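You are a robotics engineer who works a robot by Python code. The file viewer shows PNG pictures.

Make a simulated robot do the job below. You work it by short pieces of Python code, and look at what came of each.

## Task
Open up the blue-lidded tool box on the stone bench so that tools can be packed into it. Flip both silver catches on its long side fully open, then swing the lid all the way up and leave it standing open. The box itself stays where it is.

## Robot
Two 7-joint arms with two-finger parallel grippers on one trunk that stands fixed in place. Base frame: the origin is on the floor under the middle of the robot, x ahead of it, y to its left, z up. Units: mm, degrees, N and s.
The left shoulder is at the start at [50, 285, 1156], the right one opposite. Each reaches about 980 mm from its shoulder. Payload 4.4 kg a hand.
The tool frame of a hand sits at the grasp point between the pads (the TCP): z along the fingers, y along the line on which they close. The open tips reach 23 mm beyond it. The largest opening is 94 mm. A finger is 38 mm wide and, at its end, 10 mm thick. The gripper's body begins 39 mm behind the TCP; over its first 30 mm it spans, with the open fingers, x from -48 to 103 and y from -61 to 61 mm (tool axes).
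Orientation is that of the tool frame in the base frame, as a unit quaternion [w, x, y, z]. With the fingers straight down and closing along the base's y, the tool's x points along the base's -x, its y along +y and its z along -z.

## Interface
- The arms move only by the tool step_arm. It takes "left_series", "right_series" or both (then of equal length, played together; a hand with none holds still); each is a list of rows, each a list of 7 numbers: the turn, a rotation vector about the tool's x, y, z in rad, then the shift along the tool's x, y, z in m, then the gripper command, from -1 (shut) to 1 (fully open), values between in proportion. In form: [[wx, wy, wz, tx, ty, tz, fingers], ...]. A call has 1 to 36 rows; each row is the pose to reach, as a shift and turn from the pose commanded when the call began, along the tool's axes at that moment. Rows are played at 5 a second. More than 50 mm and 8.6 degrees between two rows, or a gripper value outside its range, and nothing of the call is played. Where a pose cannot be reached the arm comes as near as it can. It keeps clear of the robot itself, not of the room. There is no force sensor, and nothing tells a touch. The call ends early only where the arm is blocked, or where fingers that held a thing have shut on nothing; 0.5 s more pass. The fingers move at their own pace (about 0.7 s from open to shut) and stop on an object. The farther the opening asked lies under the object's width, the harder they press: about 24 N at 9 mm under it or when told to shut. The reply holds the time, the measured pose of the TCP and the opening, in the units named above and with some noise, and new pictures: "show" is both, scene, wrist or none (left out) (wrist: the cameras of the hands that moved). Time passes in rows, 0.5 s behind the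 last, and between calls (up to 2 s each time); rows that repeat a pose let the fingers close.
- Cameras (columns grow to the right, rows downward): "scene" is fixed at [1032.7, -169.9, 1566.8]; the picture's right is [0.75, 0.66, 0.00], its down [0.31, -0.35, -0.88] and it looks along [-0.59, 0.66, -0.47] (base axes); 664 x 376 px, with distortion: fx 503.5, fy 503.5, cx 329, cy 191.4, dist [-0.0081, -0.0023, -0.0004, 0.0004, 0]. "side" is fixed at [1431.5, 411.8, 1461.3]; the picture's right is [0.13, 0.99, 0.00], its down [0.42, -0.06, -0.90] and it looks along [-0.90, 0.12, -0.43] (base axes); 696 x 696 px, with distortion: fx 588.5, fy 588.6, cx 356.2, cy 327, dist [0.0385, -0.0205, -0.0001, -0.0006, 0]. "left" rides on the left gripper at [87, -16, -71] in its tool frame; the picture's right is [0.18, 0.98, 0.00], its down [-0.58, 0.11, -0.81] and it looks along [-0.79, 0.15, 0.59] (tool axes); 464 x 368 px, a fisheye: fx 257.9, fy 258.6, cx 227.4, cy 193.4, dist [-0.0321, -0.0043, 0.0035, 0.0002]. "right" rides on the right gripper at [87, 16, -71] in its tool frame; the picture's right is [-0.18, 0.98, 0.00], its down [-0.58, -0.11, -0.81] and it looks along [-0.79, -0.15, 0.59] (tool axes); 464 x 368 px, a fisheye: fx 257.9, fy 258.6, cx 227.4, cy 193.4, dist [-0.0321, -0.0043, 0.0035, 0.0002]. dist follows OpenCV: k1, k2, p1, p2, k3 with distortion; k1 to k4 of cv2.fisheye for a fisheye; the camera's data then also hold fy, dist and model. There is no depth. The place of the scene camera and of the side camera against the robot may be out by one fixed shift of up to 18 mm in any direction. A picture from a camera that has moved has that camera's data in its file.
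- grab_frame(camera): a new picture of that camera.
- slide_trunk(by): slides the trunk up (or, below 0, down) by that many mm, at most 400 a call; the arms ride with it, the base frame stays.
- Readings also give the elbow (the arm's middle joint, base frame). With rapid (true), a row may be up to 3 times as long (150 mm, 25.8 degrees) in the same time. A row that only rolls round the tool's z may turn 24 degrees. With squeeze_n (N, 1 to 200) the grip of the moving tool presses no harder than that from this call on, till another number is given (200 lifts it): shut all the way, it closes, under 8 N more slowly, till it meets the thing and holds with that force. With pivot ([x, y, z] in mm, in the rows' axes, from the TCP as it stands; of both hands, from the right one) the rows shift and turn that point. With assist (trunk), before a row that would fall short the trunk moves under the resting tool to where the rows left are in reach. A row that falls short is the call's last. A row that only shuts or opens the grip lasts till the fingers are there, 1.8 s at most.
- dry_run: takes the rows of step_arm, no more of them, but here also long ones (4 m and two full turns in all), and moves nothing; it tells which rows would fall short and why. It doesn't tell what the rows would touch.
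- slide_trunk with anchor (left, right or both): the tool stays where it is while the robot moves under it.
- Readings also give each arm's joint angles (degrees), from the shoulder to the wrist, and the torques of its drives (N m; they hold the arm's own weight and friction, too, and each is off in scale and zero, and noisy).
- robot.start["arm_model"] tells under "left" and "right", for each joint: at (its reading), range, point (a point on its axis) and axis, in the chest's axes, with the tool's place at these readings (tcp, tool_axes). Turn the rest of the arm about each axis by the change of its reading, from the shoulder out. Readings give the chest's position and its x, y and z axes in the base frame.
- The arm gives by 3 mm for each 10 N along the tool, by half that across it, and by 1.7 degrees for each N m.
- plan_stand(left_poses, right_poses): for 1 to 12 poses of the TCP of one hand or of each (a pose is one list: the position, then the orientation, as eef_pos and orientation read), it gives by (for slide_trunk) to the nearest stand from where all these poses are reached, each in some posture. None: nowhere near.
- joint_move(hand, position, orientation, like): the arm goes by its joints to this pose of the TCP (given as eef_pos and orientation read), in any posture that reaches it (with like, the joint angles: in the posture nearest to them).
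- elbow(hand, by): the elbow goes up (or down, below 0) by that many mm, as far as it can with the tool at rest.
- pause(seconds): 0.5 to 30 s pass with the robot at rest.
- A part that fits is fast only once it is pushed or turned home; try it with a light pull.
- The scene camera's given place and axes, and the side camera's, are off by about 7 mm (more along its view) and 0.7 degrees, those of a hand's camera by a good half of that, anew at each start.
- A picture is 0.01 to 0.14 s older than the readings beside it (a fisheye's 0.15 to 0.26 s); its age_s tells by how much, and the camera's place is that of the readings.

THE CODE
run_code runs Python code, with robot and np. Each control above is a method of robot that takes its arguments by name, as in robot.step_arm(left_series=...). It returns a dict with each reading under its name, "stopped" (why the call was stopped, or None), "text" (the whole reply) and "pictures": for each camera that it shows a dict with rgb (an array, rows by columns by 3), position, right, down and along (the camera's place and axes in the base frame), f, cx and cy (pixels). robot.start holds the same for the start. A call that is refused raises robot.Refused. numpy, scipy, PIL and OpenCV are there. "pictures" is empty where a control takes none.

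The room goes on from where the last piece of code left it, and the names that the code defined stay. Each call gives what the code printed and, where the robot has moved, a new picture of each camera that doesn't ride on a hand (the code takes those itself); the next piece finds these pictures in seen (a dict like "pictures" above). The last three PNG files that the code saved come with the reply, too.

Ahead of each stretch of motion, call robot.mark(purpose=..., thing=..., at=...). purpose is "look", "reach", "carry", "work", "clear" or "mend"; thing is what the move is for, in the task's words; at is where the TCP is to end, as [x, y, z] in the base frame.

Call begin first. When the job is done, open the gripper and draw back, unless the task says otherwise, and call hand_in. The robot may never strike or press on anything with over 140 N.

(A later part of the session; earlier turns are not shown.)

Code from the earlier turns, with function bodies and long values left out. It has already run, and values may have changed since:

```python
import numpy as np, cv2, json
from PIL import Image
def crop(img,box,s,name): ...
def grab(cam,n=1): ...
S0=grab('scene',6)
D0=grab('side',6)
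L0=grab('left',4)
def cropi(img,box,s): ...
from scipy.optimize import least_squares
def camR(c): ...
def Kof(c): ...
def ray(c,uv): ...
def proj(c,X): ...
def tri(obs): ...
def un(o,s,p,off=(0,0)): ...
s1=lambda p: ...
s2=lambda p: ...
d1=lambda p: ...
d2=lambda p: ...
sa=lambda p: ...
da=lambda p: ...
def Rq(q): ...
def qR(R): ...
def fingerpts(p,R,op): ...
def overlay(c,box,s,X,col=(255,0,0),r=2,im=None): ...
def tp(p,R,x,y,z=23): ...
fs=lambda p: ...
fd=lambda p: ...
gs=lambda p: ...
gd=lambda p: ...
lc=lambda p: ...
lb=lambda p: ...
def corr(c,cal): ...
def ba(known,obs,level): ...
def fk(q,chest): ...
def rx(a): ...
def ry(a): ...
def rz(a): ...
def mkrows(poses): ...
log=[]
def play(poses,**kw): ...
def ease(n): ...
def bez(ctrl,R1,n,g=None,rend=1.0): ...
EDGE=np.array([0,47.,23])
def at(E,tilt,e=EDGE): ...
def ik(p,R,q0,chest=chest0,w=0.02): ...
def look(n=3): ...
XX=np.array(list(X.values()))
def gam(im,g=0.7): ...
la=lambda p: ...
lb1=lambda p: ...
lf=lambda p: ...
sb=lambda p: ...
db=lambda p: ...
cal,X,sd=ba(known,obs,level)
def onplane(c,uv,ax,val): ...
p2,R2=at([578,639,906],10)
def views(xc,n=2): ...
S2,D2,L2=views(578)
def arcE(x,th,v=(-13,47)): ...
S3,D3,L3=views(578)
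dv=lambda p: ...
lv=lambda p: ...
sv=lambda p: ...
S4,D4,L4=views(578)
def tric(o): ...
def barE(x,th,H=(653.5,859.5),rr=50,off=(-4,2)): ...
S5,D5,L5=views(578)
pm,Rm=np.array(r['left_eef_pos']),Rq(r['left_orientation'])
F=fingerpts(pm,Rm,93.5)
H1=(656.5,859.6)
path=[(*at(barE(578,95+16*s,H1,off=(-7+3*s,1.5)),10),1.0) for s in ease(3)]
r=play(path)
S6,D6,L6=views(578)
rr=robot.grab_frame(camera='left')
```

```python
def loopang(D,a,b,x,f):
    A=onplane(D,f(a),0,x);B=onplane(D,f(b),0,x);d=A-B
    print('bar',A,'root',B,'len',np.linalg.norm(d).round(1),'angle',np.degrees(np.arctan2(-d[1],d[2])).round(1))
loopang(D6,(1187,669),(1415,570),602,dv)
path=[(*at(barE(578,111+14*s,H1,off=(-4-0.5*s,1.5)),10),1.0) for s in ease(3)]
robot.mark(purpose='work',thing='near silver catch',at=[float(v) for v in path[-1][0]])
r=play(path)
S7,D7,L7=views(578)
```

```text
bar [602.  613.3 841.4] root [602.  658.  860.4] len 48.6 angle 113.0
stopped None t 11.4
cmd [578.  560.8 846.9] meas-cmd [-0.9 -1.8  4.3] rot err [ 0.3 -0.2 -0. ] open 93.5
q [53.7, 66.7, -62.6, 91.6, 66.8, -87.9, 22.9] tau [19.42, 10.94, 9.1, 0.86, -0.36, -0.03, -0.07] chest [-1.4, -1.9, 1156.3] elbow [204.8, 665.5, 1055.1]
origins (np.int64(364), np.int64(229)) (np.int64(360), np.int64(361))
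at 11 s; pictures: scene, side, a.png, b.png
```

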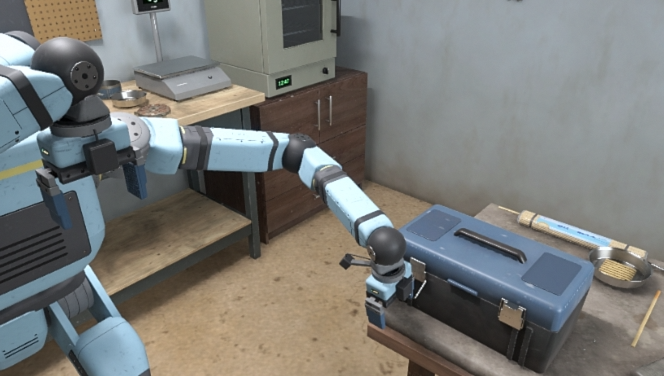

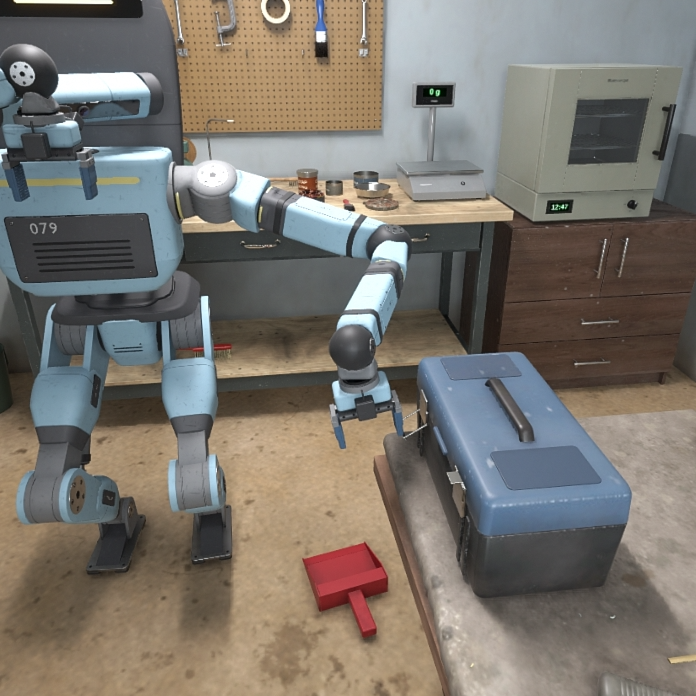

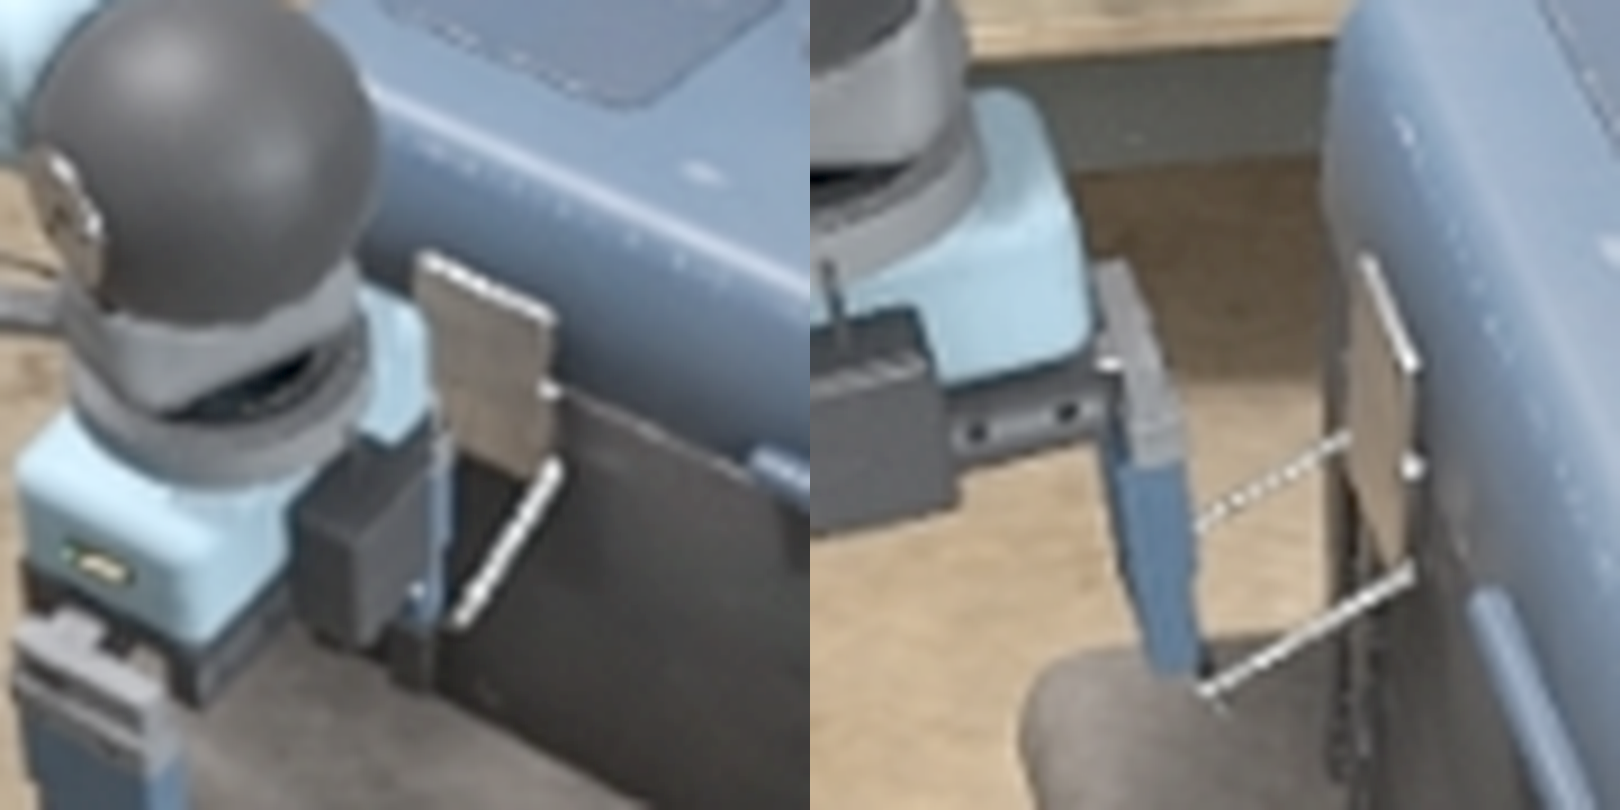

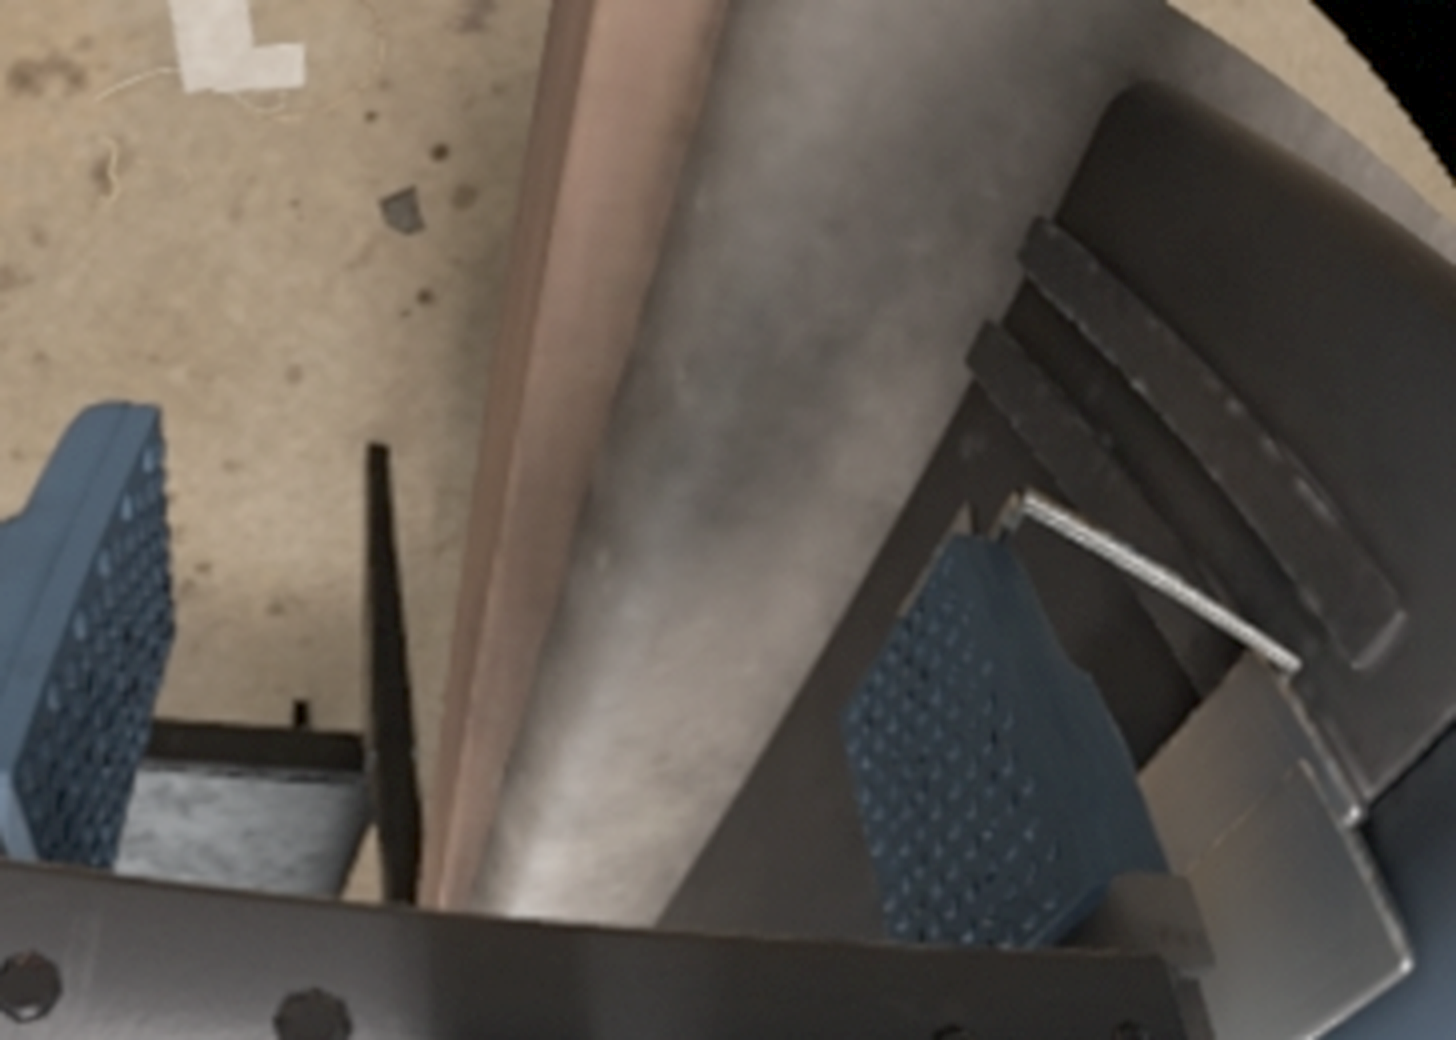

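```python
loopang(D7,(1200,693),(1413,572),602,dv)
def track(A,B,uv,w=9,s=10):
    up=8;u,v=int(round(uv[0])),int(round(uv[1]))
    g=lambda im,h:cv2.resize(cv2.cvtColor(im[v-h:v+h+1,u-h:u+h+1],cv2.COLOR_RGB2GRAY).astype(np.float32),None,fx=up,fy=up,interpolation=cv2.INTER_CUBIC)
    m=cv2.matchTemplate(g(B['rgb'],w+s),g(A['rgb'],w),cv2.TM_CCOEFF_NORMED);_,sc,_,loc=cv2.minMaxLoc(m)
    return np.array(loc)/up-s,sc
def boxmove(S,D,keys):
    ob=[]
    for k in keys:
        for A,B in((S0,S),(D0,D)):
            c=corr(A,cal);uv=proj(c,X[k])[0];d,sc=track(A,B,uv)
            if sc>0.9: ob.append((c,X[k],uv+d))
    C=np.array([689.2,759.4,0])
    T=lambda x,P:rz(x[2])@(P-C)+C+[x[0],x[1],0]
    s=least_squares(lambda x:np.concatenate([proj(c,T(x,P))[0]-uv for c,P,uv in ob]),np.zeros(3),loss='soft_l1',f_scale=.3)
    print('box moved',[round(float(v),2) for v in s.x],len(ob),'rms',np.sqrt(np.mean(s.fun**2)).round(2))
    return lambda P:T(s.x,np.array(P,float))
S7,D7,L7=look(4)
keys=['spot1','spot2','spot3','pad2 a','pad2 b','pad2 c','pad2 d','pad1 c','pad1 d','lip -x','lip +x','t2 out +x','c2 bot +x','seam corner']
T=boxmove(S7,D7,keys)
print(T([801.2,635.5,909.3]),T([801.2,652.4,859.6]),T([602,652.4,859.6]))
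```

```text
bar [602.  616.  835.4] root [602.  657.7 860. ] len 48.3 angle 120.5
box moved [0.53, 3.78, -0.64] 25 rms 1.72
[800.3 638.  909.3] [800.5 654.9 859.6] [601.3 657.2 859.6]
at 11 s; pictures: none, as the robot has not moved
```

```python
print(track(D0,D7,proj(corr(D0,cal),X['t2 out +x'])[0]))
tc=lambda E:at(E,10)[0]
pe=tc([797,641.3,907])
path=bez([tc([580,603,905]),tc([740,610,965]),tc([797,641,955]),pe],R2,14)
for p,R,g in path: print(p+R@EDGE)
d=robot.dry_run(left_series=mkrows(path));print(d['text'])
if 'every row' in d['text']:
    robot.mark(purpose='reach',thing='far silver catch',at=[float(v) for v in pe])
    r=play(path)
    S8,D8,L8=views(800)
```

```text
(array([ 1.5, -0.8]), 0.9320056438446045)
[578.2 610.7 836. ]
[580.6 609.7 846.6]
[588.8 608.6 862.9]
[606.5 608.3 883. ]
[634.5 609.6 903.9]
[670.1 612.8 922.4]
[707.7 618.  935.6]
[741.5 624.4 941.7]
[767.4 630.8 940.8]
[784.  635.9 934.3]
[792.7 639.3 925.1]
[796.1 640.8 915.9]
[796.9 641.3 909.4]
[797.  641.3 907. ]
every row is in reach
stopped None t 14.4
cmd [797.  591.  921.5] meas-cmd [-1.9 -0.3  2.5] rot err [0.2 0.1 0.1] open 93.9
q [77.0, 34.3, -63.0, 31.8, 57.6, -89.9, -5.2] tau [30.32, 1.66, 3.61, 3.39, 0.14, 0.17, -0.16] chest [0.0, -1.2, 1156.8] elbow [399.9, 506.2, 1085.7]
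origins (np.int64(459), np.int64(274)) (np.int64(393), np.int64(446))
at 14 s; pictures: scene, side, a.png, b.png
```

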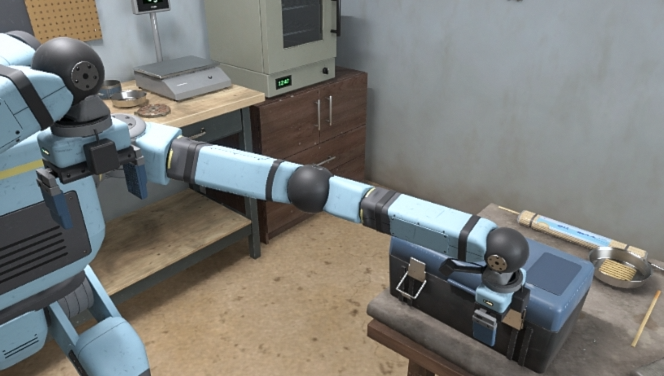

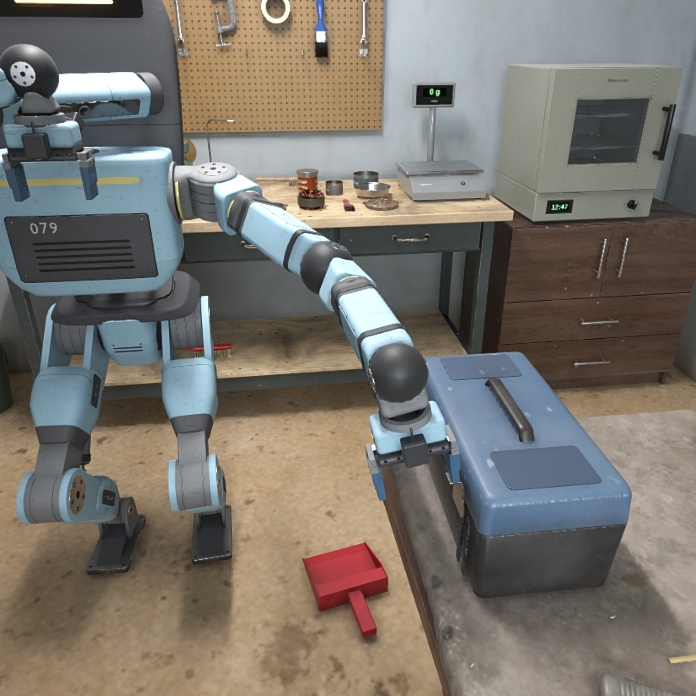

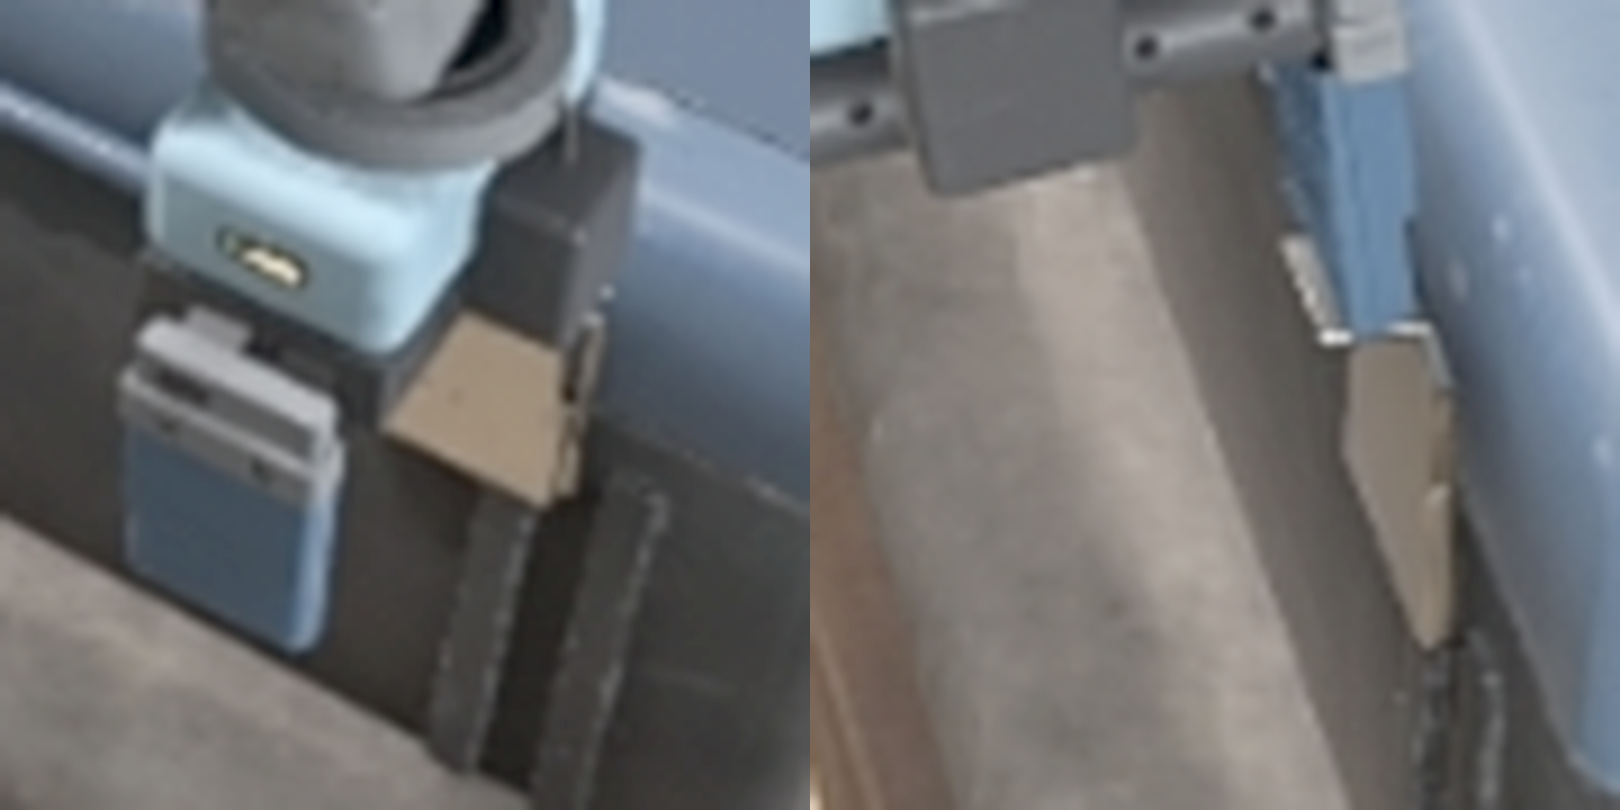

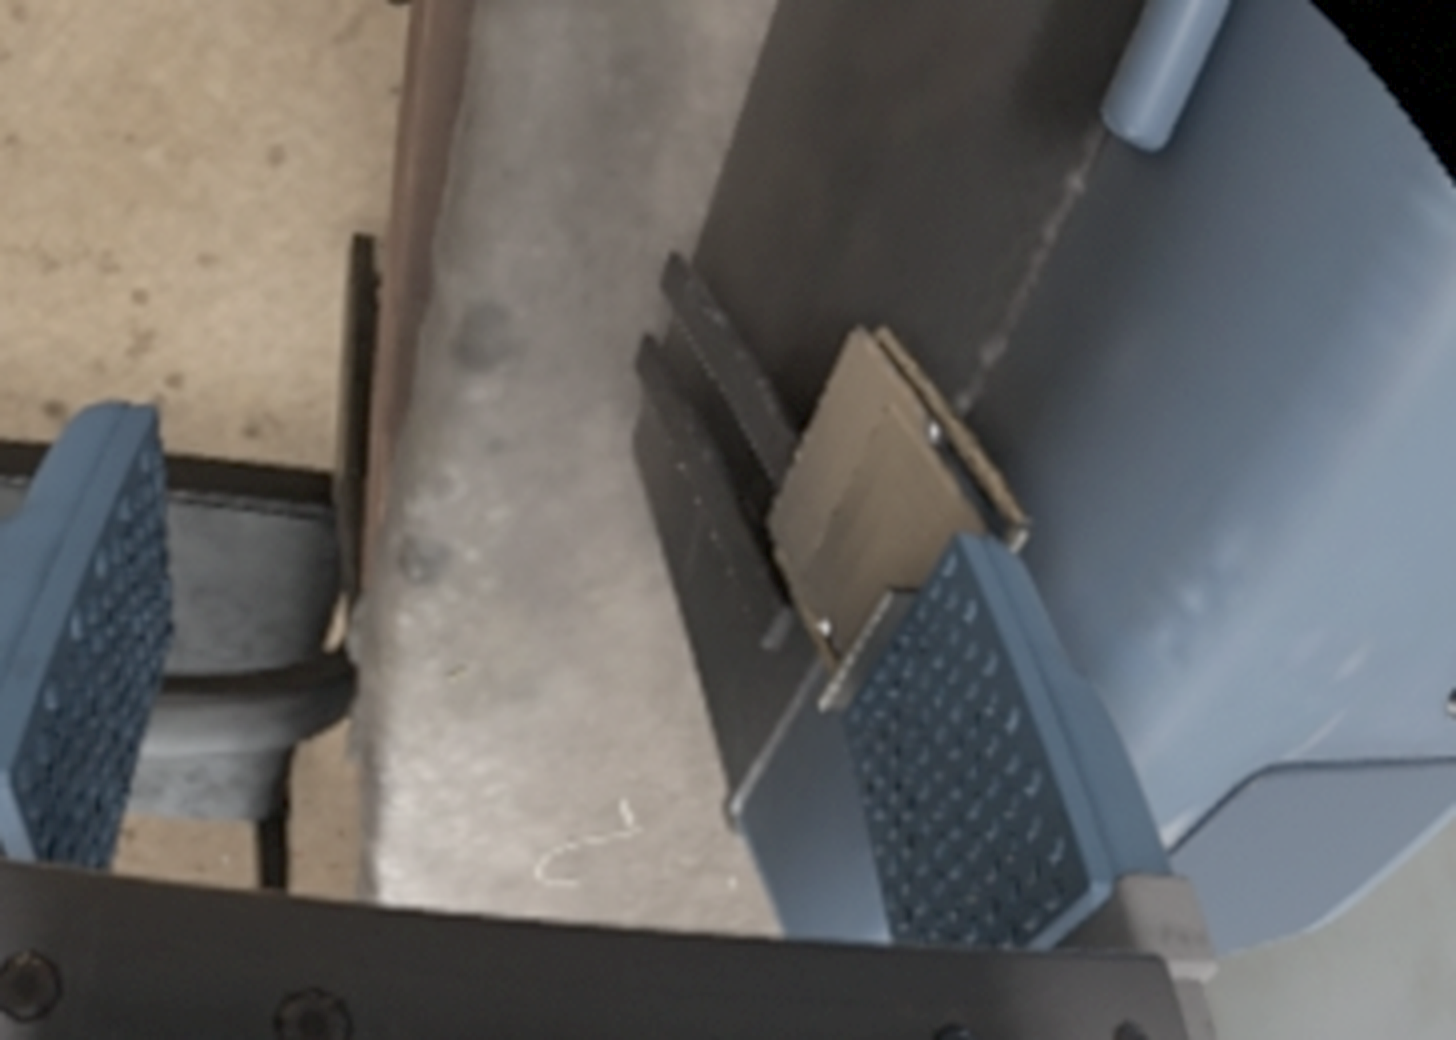

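```python
H2=(654.7,859.4); x2=797
def dragE(th,pre):
    H=np.array([x2,H2[0],H2[1]])
    if th<=10: return H+rx(th)@np.array([0,-13.4,50.3-pre])
    return H+rx(th)@np.array([0,-4.9,50.3-pre])-np.array([0,8.5,1.5])
Es=[dragE(*a) for a in [(1,4.6),(6,4.6),(14,4.2),(24,3.2),(35,2.4),(44,1.6)]]
Es+=[np.array([x2,H2[0]+a,H2[1]+b]) for a,b in [(-48,33),(-45,37.5),(-39,39)]]
for E in Es: print(E)
path=[(*at(E,10),1.0) for E in Es]
robot.mark(purpose='work',thing='far silver catch',at=[float(v) for v in path[-1][0]])
r=play(path)
S9,D9,L9=views(800)
```

```text
[797.  640.5 904.9]
[797.  636.6 903.4]
[797.  630.3 901.4]
[797.  622.6 898.9]
[797.  614.7 894.3]
[797.  608.8 889.5]
[797.  606.7 892.4]
[797.  609.7 896.9]
[797.  615.7 898.4]
stopped None t 16.6
cmd [797.  565.4 912.9] meas-cmd [-1.4 -0.3  0.3] rot err [-0.1  0.  -0.2] open 93.9
q [75.1, 34.5, -62.1, 36.1, 57.4, -90.8, -1.8] tau [33.7, 1.51, 6.0, 3.78, -0.03, -0.19, -0.01] chest [0.1, 0.1, 1154.6] elbow [396.4, 507.9, 1069.4]
origins (np.int64(459), np.int64(274)) (np.int64(393), np.int64(446))
at 17 s; pictures: scene, side, a.png, b.png
```

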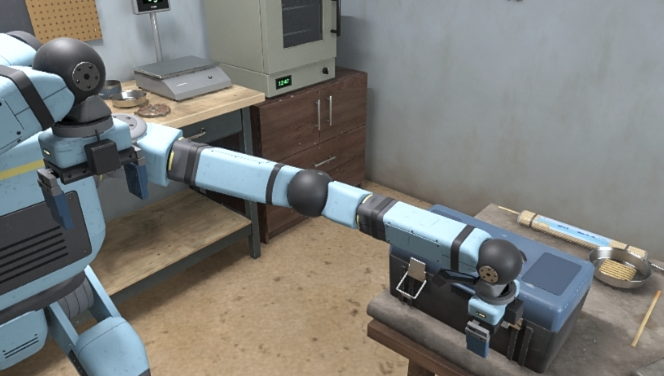

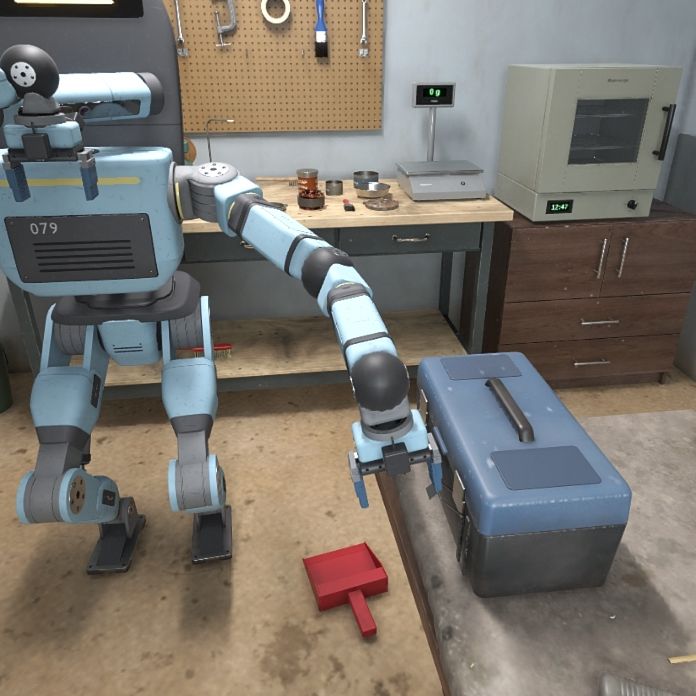

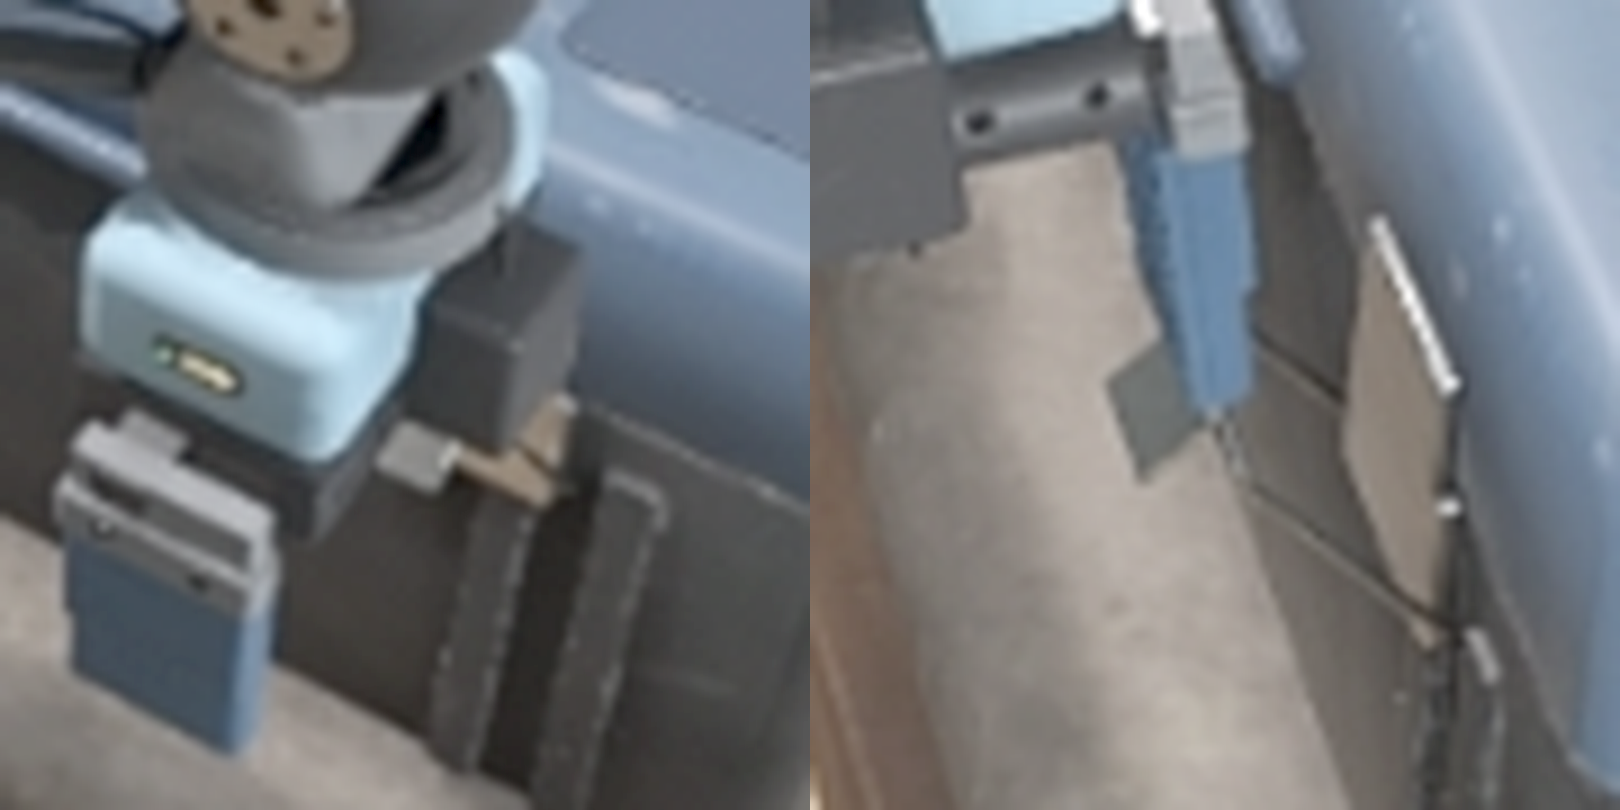

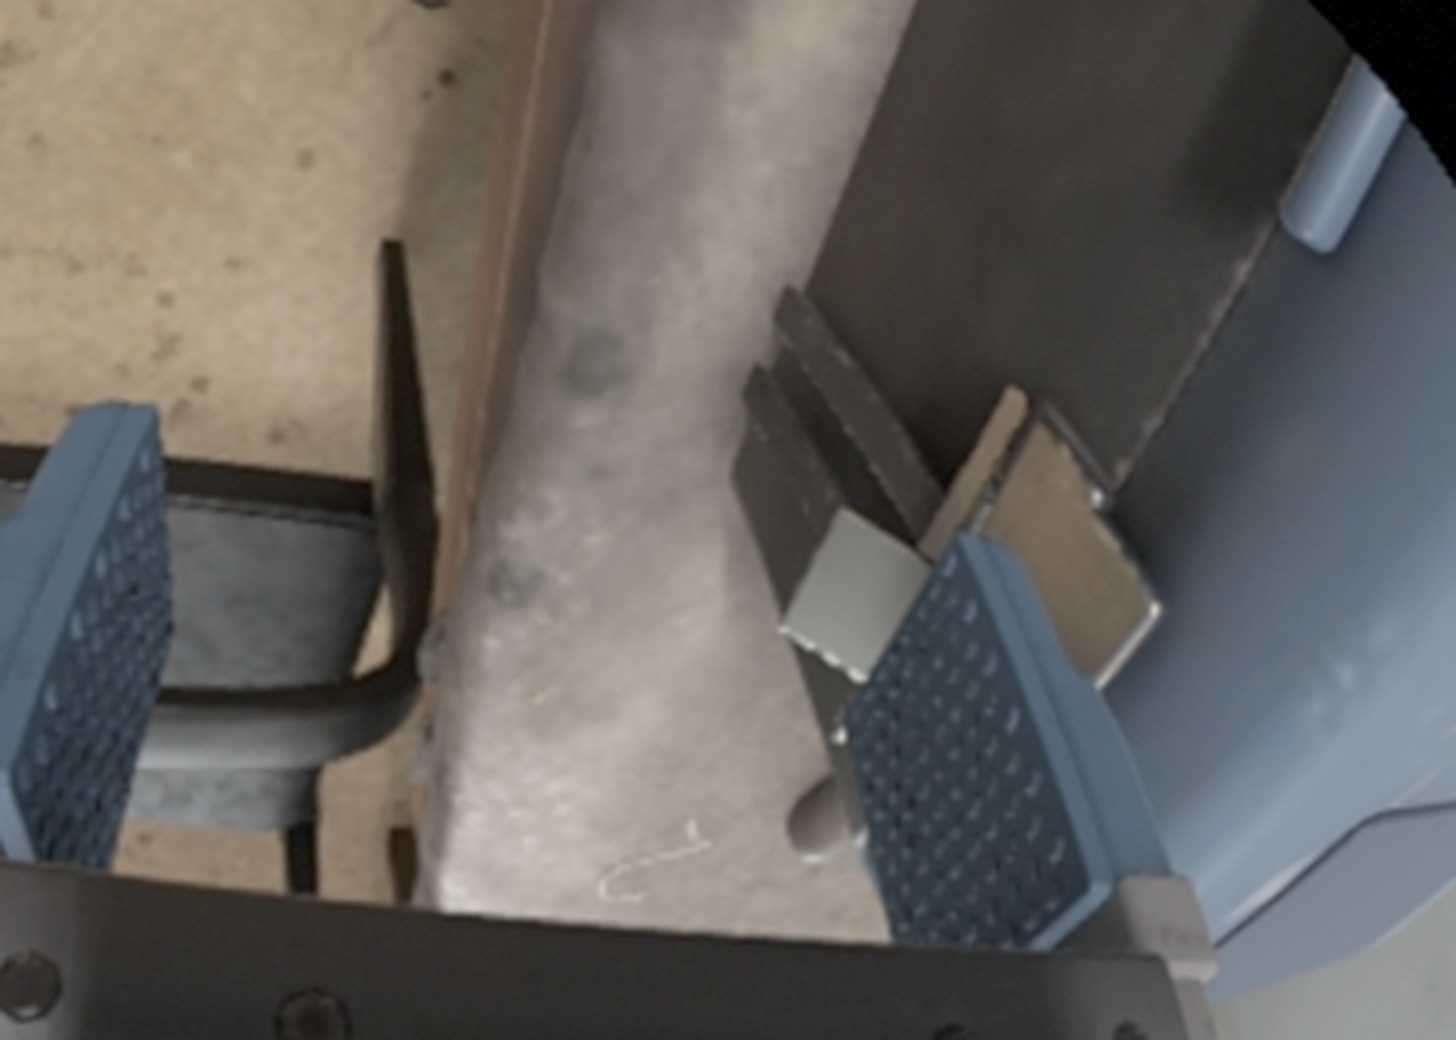

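```python
path=[(*at(barE(x2,44+80*s,H2,rr=49.5,off=(-3.5,1.0)),10),1.0) for s in ease(10)]
d=robot.dry_run(left_series=mkrows(path));print(d['text'])
if 'every row' in d['text']:
    robot.mark(purpose='work',thing='far silver catch',at=[float(v) for v in path[-1][0]])
    r=play(path)
    S10,D10,L10=views(800,4)
```

```text
every row is in reach
stopped None t 19.0
cmd [797.  559.9 847.2] meas-cmd [ 0.4 -3.1  3.3] rot err [ 0.1 -0.1 -0.2] open 93.3
q [71.8, 31.7, -63.7, 31.3, 57.9, -84.6, -2.2] tau [29.6, 4.63, 3.2, 1.58, -0.42, -0.1, -0.07] chest [-1.1, -0.5, 1157.5] elbow [399.9, 487.9, 1050.5]
origins (np.int64(459), np.int64(274)) (np.int64(393), np.int64(446))
at 19 s; pictures: scene, side, a.png, b.png
```

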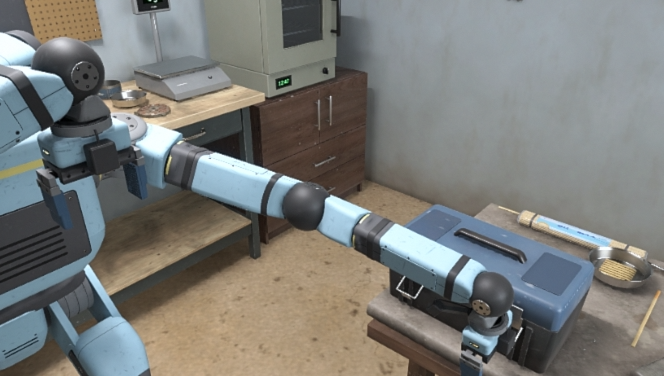

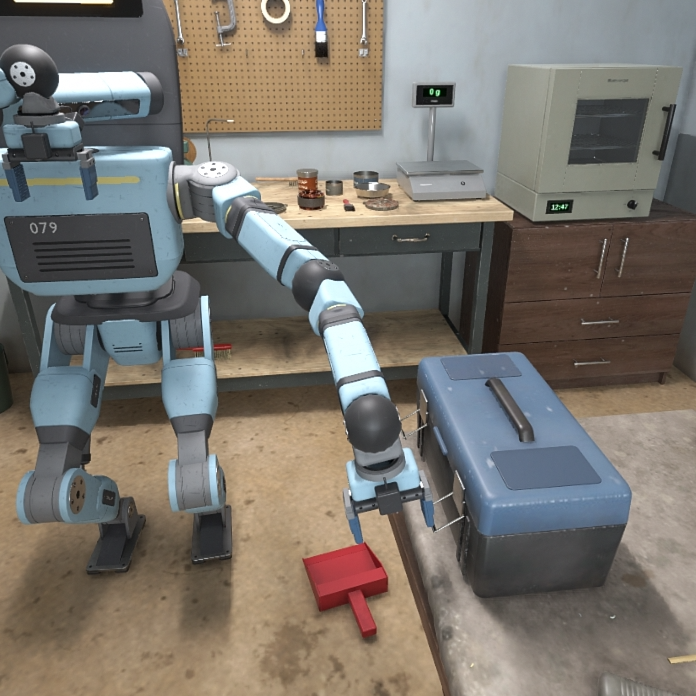

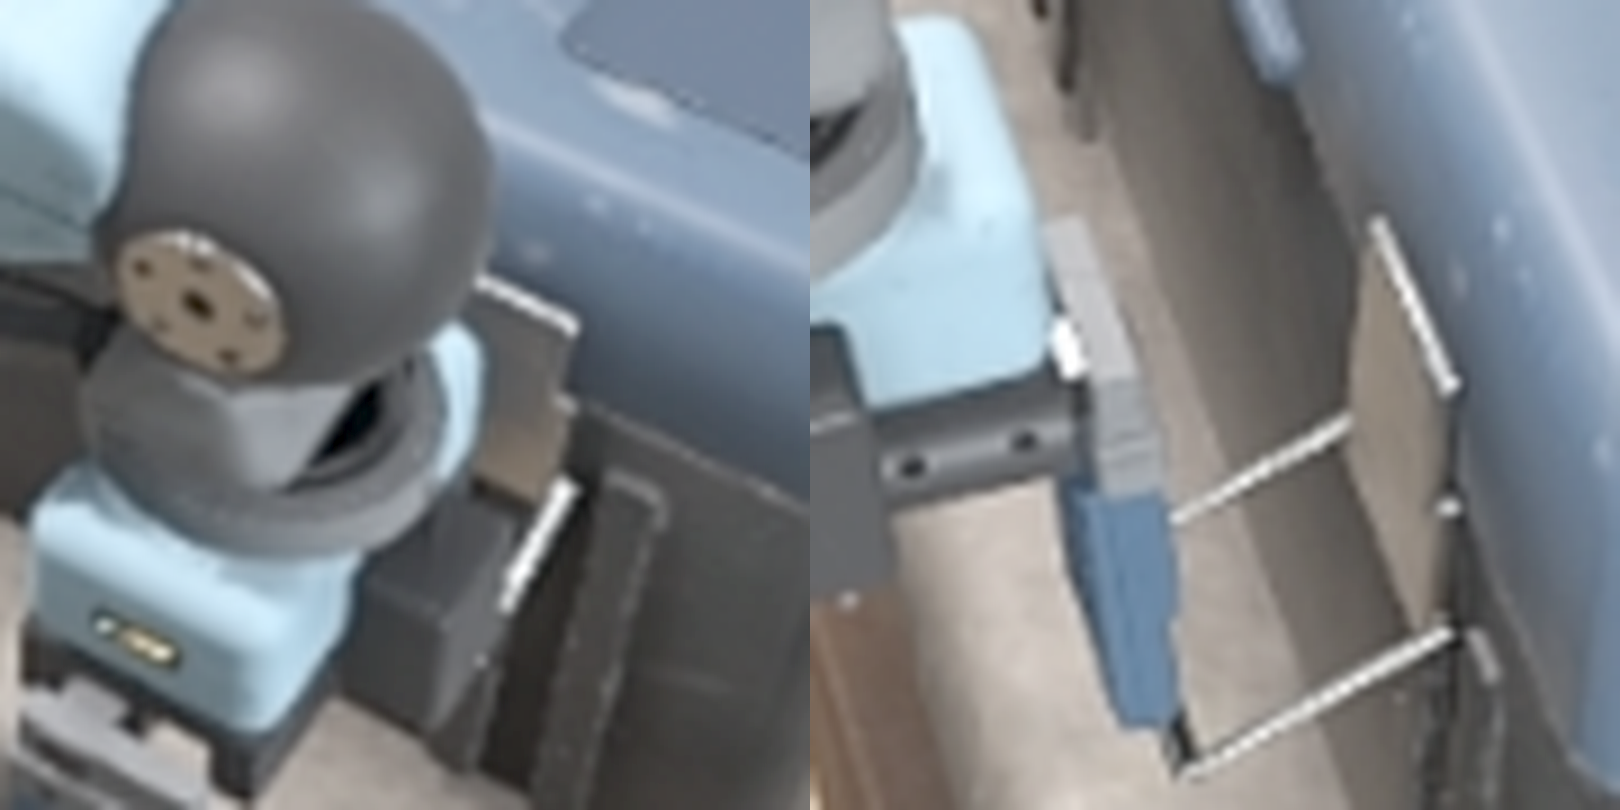

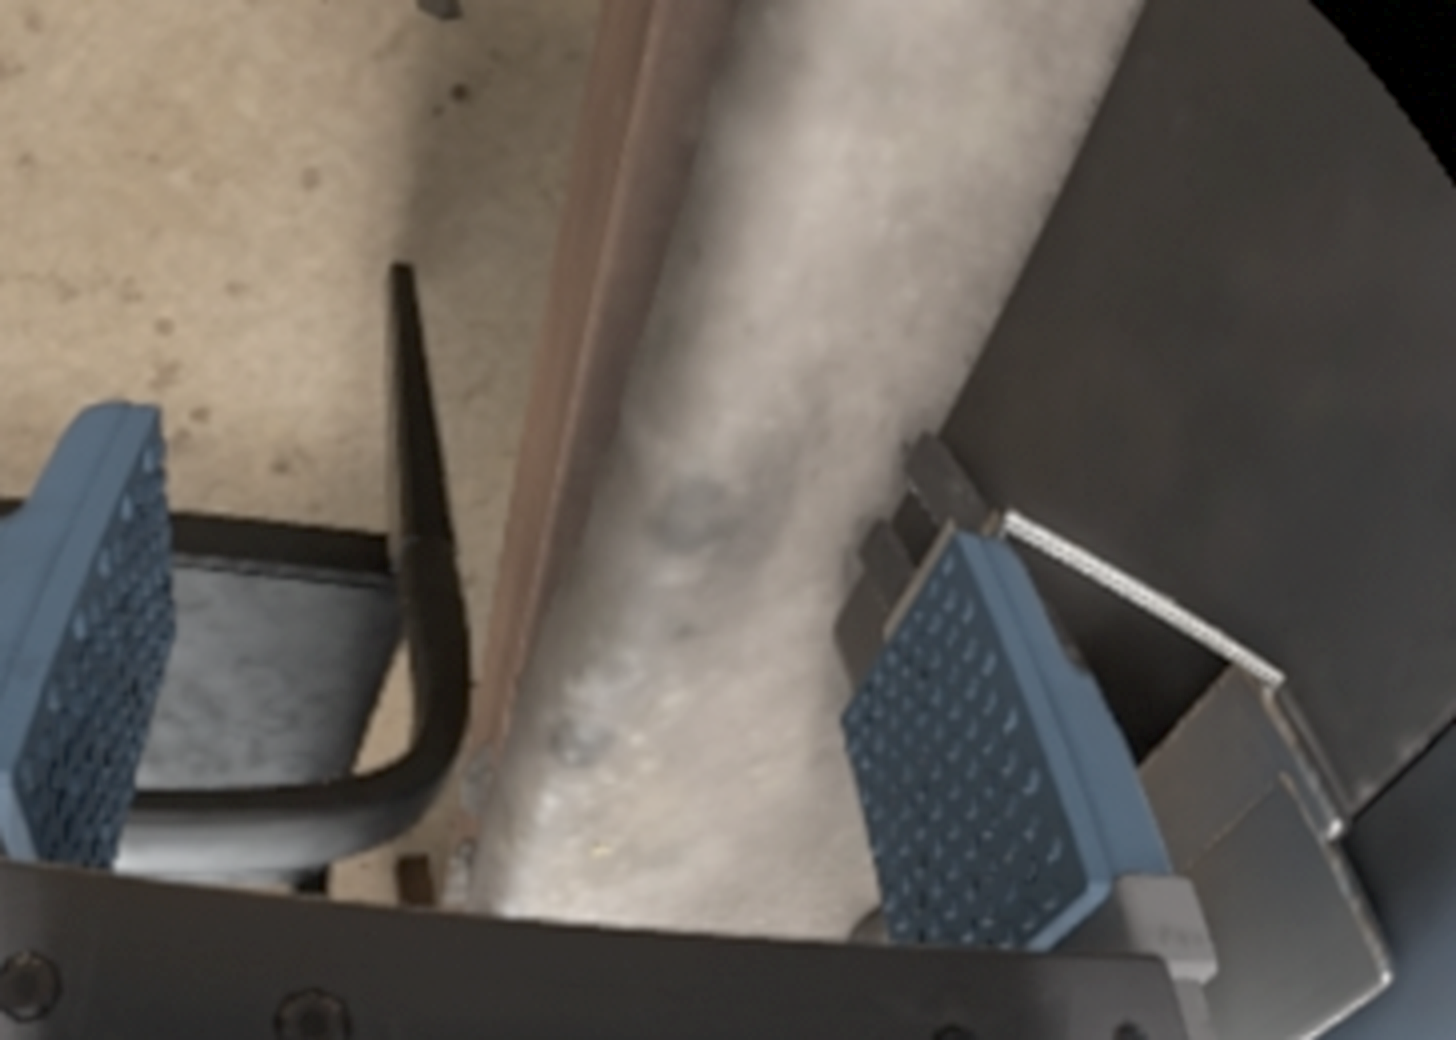

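```python
dv2=lambda p:un((393,446),9,p,(810,0))
loopang(D10,(1183,777),(1452,632),824.8,dv2)
T=boxmove(S10,D10,['spot1','spot2','spot3','pad2 a','pad2 b','pad2 c','pad2 d','pad1 c','pad1 d'])
# wire model of the box on the first pictures
def boxlines(y0=655.5,y1=863.5,x0=490.5,x1=888,zs=(756,881.5,938.5)):
    P=[]
    for z in zs:
        for s in np.linspace(0,1,30):
            P+=[[x0+(x1-x0)*s,y0,z],[x0+(x1-x0)*s,y1,z],[x0,y0+(y1-y0)*s,z],[x1,y0+(y1-y0)*s,z]]
    return np.array(P)
B=boxlines()
Image.fromarray(gam(np.hstack([overlay(corr(D0,cal),(390,335,650,610),4,B,r=1),overlay(corr(L0,cal),(210,0,380,220),5,B,r=1)]))).save('a.png')
Image.fromarray(gam(overlay(corr(S0,cal),(360,180,664,376),5,B,r=1))).save('b.png')
Image.fromarray(gam(np.hstack([cropi(S0['rgb'],(440,265,490,315),16),cropi(D0['rgb'],(415,415,465,465),16)]),.55)).save('c.png')
for nm,uv in {'bench corner':(491,203),'tube a':(523,222),'tube b':(645,262),'bowl':(618,275)}.items(): print(nm,onplane(S0,uv,2,757))
for nm,uv in {'wall foot':(400,188),'wall foot2':(460,210)}.items(): print(nm,onplane(S0,uv,2,0))
print('lip end',[onplane(L8,lv(p),0,722.5) for p in [(1105,122),(1155,153),(1168,145)]],[onplane(L9,lv(p),0,722.5) for p in [(1282,218),(1325,253)]])
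```

```text
bar [824.8 614.  834.5] root [824.8 656.1 859. ] len 48.7 angle 120.3
box moved [0.56, 3.68, -0.6] 13 rms 0.25
bench corner [ 482.8 1270.1  757. ]
tube a [ 610.7 1222.9  757. ]
tube b [ 945.7 1238.6  757. ]
bowl [ 906.2 1128.2  757. ]
wall foot [-587.  2395.6    0. ]
wall foot2 [-139.8 2395.3    0. ]
lip end [array([722.5, 638.6, 904.5]), array([722.5, 641.5, 910.1]), array([722.5, 660.3, 893.3])] [array([722.5, 649. , 894.4]), array([722.5, 649.5, 902.5])]
at 19 s; pictures: a.png, b.png, c.png
```

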